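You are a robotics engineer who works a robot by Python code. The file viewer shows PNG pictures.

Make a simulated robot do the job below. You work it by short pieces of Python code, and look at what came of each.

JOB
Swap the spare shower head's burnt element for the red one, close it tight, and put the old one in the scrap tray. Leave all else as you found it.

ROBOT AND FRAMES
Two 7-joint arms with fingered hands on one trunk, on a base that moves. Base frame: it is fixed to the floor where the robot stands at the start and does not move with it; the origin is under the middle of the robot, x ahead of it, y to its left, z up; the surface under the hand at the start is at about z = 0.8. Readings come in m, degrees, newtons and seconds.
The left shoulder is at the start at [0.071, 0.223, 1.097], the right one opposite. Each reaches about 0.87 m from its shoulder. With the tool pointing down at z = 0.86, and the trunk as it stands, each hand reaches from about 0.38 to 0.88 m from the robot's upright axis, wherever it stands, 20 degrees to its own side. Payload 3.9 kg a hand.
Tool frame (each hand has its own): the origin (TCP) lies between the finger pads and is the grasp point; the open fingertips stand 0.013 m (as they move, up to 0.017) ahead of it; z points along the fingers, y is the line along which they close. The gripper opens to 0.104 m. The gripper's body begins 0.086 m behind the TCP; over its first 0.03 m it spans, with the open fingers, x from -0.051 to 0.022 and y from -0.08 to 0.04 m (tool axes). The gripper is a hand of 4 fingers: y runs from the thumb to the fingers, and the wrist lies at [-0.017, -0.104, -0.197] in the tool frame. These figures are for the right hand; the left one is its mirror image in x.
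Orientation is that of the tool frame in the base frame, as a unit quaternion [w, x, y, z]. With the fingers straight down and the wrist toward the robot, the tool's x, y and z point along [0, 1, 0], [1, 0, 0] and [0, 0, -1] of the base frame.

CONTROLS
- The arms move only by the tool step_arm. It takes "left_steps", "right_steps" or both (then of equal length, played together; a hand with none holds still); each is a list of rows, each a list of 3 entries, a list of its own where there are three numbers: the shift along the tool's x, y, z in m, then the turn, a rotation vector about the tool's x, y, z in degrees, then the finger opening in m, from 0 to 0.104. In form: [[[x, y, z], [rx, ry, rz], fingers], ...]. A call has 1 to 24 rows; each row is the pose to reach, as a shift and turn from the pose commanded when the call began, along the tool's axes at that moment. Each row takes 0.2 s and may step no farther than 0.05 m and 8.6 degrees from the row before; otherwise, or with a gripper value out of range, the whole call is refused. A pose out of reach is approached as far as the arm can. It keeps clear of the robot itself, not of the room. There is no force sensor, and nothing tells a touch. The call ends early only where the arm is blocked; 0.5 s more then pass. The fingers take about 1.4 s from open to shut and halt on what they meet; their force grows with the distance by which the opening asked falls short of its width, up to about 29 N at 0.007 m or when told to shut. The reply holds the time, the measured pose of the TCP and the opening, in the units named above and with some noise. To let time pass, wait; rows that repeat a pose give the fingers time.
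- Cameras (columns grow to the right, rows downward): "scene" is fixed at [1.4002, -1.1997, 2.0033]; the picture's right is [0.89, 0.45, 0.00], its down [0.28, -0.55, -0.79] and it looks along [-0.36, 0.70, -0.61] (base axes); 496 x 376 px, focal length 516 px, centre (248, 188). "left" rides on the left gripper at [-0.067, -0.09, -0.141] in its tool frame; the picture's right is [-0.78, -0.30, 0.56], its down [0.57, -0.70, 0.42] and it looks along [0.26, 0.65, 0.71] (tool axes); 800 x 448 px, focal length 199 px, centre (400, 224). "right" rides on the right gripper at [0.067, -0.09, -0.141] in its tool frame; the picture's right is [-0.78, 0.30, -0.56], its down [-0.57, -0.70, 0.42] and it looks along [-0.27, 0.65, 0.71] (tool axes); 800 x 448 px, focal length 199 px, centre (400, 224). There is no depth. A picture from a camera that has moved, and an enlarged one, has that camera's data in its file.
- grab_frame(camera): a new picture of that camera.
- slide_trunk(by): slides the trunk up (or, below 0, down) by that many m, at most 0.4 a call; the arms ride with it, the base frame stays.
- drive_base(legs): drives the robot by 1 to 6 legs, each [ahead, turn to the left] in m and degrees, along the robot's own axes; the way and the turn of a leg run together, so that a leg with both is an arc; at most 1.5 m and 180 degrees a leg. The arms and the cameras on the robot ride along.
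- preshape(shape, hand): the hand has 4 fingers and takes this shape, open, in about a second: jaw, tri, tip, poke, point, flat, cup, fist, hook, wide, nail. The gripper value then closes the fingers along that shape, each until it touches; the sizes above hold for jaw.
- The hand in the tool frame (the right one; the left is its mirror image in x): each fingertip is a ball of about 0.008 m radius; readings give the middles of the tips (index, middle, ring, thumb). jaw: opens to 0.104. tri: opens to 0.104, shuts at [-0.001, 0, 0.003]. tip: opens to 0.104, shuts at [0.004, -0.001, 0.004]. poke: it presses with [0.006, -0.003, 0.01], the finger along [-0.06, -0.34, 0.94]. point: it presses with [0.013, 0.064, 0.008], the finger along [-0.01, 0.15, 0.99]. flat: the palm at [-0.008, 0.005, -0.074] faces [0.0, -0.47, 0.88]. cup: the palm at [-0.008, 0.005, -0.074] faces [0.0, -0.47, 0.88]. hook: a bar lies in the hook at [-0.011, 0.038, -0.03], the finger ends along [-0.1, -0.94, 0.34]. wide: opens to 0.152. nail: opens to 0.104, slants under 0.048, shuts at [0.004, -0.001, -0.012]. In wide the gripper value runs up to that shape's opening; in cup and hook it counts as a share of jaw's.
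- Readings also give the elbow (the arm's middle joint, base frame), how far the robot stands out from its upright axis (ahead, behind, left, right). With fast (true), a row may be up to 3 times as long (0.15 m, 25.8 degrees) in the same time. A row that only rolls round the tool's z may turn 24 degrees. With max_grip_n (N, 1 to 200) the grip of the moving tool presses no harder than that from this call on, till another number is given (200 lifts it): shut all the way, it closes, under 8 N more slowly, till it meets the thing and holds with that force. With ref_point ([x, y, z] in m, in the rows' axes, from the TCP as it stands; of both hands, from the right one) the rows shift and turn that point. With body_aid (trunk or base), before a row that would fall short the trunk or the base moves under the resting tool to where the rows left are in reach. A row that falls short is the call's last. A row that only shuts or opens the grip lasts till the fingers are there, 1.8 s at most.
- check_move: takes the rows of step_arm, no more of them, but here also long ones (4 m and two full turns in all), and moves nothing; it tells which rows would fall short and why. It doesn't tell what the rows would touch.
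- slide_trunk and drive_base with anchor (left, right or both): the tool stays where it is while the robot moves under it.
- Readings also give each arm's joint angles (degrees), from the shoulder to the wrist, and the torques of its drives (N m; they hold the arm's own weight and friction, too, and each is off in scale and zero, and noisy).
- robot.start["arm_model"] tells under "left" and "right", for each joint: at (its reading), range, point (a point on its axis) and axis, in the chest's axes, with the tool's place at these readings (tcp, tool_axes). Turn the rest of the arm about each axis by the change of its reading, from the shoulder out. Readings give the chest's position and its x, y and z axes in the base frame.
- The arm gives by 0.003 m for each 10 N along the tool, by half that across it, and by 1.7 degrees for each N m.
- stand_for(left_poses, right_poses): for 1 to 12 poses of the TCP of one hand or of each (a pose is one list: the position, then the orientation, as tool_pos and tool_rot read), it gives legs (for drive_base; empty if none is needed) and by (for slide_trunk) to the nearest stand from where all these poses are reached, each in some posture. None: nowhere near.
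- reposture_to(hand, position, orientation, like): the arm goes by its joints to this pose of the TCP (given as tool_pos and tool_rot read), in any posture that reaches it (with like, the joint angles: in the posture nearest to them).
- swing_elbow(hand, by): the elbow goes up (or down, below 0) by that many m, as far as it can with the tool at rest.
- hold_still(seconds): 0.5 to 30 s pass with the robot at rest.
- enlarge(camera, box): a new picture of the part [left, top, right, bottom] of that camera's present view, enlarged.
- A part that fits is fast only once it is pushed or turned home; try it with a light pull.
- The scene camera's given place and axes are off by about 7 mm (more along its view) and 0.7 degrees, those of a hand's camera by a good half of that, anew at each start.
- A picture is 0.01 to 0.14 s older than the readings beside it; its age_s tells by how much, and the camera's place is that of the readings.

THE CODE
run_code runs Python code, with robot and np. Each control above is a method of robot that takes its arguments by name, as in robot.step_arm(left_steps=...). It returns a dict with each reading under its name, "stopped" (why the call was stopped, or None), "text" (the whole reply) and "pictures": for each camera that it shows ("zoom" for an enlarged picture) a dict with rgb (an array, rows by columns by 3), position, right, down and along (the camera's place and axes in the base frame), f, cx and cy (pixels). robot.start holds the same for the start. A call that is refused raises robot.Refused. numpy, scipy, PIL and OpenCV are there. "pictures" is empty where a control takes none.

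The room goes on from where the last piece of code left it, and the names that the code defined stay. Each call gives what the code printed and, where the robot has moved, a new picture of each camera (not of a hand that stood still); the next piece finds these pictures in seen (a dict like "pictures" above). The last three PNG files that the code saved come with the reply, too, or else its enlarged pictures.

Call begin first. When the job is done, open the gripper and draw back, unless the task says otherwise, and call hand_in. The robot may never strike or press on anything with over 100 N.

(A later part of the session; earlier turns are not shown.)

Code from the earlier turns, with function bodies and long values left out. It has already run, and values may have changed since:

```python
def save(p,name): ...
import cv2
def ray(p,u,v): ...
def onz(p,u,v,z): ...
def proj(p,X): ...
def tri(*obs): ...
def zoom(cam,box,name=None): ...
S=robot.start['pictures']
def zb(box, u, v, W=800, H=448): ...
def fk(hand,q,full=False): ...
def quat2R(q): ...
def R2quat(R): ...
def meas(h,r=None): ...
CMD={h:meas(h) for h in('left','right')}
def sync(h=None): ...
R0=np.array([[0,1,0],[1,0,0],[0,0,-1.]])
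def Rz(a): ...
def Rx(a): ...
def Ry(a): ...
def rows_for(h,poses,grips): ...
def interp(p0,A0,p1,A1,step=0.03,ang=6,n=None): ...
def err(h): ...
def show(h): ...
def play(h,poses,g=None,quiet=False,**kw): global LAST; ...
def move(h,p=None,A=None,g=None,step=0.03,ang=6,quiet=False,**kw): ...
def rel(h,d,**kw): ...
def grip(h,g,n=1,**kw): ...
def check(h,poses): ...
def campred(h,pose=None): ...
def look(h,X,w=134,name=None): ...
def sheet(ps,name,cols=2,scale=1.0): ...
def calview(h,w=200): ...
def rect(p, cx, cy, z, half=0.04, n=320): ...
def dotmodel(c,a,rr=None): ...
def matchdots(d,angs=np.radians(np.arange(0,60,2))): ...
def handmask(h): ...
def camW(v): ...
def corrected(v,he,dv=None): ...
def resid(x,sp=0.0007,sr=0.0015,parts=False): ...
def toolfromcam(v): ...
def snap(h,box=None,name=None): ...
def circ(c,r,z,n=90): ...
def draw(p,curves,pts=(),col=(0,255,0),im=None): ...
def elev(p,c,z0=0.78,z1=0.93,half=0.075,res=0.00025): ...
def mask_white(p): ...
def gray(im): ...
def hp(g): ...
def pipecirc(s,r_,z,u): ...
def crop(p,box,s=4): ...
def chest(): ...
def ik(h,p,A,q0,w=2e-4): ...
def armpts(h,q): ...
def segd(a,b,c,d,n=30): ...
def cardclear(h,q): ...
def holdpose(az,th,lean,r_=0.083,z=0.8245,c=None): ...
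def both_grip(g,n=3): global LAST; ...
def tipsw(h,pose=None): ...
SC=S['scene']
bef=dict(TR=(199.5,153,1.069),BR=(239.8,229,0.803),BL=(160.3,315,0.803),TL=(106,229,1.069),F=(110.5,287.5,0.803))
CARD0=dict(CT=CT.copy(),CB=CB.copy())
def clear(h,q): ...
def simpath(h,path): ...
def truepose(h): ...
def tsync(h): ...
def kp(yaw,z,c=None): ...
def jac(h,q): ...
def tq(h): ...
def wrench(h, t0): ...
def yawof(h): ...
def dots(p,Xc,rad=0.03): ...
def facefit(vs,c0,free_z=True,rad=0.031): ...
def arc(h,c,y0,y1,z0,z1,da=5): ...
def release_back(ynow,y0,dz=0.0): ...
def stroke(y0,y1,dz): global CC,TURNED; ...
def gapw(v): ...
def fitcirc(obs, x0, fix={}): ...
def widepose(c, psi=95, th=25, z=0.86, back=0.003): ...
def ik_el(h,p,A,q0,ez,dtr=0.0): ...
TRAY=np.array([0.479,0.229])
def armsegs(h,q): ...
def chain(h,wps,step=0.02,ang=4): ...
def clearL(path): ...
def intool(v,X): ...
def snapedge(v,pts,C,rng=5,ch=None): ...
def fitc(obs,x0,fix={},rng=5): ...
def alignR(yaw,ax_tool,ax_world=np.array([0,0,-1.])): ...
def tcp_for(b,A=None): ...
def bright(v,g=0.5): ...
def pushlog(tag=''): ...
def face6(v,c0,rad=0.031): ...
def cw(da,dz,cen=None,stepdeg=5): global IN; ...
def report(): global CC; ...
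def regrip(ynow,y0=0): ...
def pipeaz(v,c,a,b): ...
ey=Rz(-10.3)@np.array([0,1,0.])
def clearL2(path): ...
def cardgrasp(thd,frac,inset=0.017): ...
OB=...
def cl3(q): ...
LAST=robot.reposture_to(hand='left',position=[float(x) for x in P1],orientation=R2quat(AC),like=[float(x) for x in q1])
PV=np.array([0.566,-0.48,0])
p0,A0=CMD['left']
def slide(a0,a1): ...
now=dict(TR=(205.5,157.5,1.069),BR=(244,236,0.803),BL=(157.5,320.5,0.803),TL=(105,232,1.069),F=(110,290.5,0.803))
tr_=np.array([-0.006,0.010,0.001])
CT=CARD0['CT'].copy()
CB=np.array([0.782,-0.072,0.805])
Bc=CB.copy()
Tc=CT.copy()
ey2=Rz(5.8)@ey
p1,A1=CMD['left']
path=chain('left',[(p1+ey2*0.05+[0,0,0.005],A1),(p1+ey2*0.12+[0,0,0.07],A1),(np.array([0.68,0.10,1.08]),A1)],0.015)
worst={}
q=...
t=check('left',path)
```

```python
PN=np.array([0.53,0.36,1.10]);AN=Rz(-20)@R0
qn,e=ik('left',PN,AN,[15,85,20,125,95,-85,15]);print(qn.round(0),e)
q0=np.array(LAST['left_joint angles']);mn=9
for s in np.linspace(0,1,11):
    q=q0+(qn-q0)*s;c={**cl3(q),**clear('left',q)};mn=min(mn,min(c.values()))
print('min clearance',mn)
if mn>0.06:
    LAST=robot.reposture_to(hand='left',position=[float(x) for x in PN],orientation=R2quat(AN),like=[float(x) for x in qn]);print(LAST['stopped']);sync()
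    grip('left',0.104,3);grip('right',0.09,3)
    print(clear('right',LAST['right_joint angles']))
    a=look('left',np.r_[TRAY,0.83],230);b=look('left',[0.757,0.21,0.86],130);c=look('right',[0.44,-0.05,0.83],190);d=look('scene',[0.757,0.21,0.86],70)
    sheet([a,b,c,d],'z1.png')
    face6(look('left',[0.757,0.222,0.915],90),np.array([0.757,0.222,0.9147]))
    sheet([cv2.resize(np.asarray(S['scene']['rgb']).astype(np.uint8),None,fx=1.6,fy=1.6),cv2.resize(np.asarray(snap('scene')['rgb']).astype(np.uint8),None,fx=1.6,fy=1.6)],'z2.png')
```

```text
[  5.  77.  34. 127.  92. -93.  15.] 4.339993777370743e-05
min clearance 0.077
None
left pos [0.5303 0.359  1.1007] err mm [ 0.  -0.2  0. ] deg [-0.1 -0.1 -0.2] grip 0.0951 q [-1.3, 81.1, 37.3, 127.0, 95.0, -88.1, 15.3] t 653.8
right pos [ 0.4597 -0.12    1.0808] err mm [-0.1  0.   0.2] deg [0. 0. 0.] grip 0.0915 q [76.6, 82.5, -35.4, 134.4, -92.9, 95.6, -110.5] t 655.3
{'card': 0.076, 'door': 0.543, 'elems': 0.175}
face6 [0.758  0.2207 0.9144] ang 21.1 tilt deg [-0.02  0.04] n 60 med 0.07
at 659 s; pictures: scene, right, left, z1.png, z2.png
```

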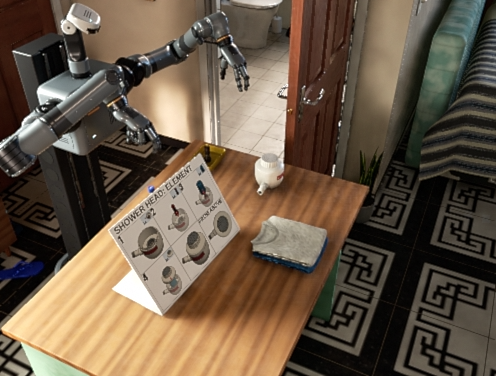

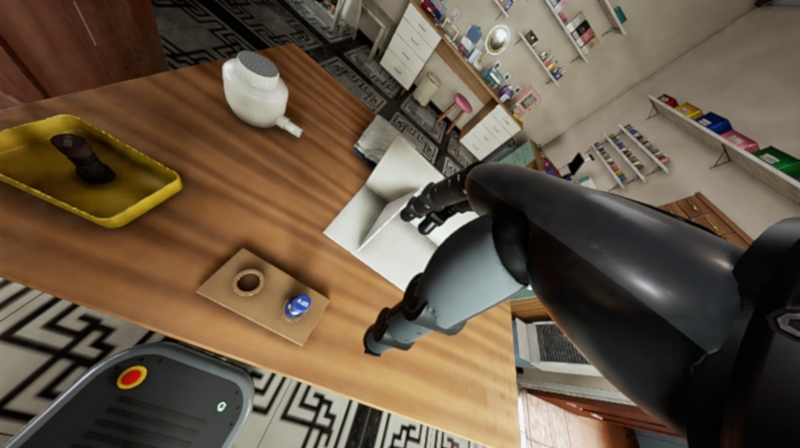

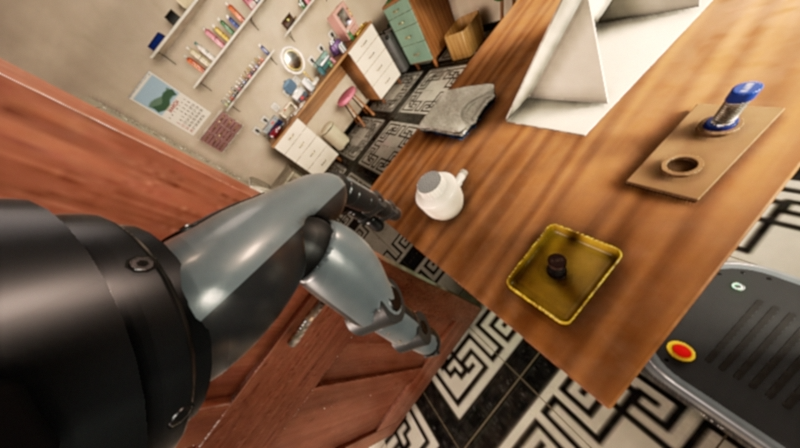

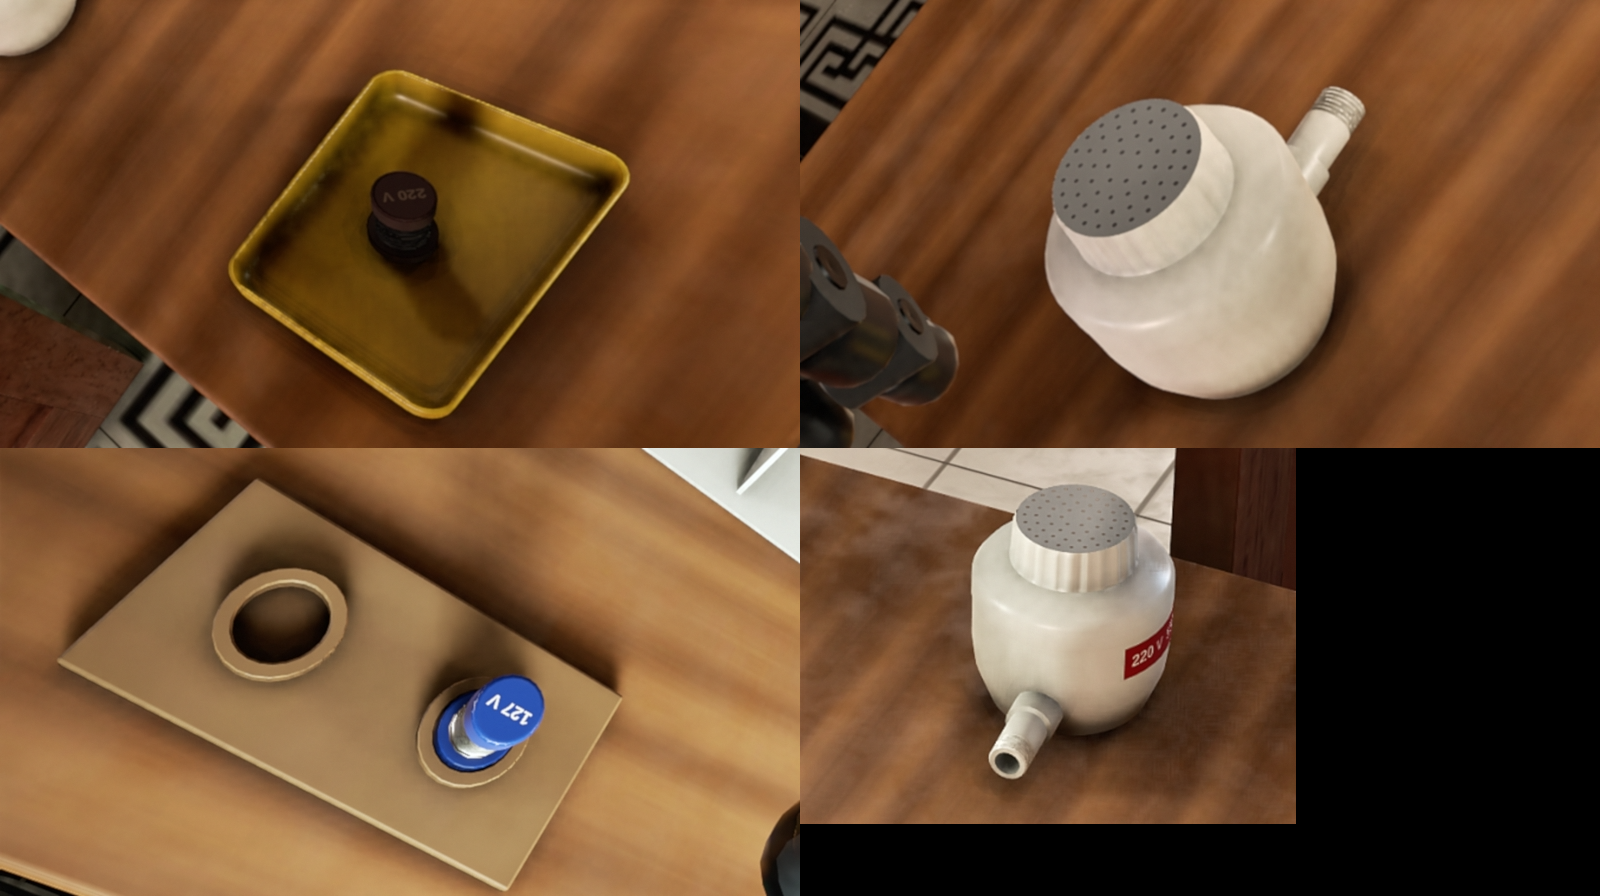

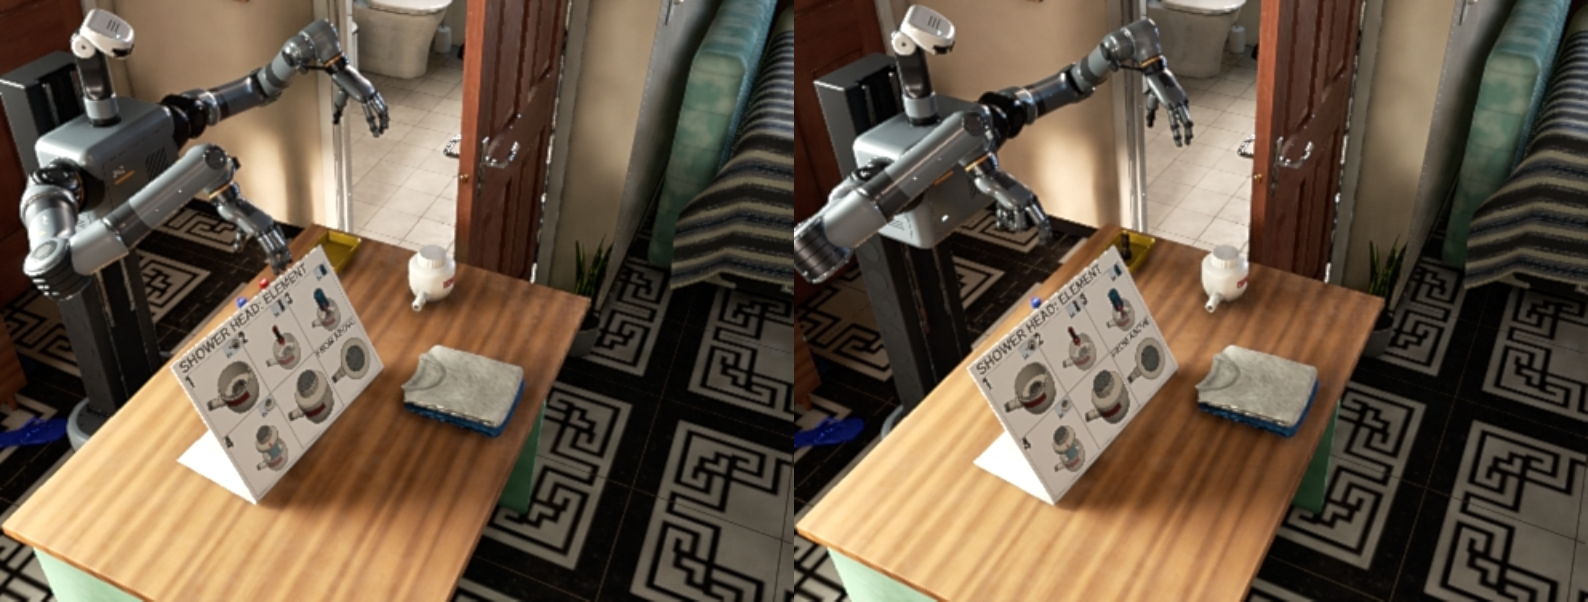

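Request:
hand_in()

```text
Handed in.
```

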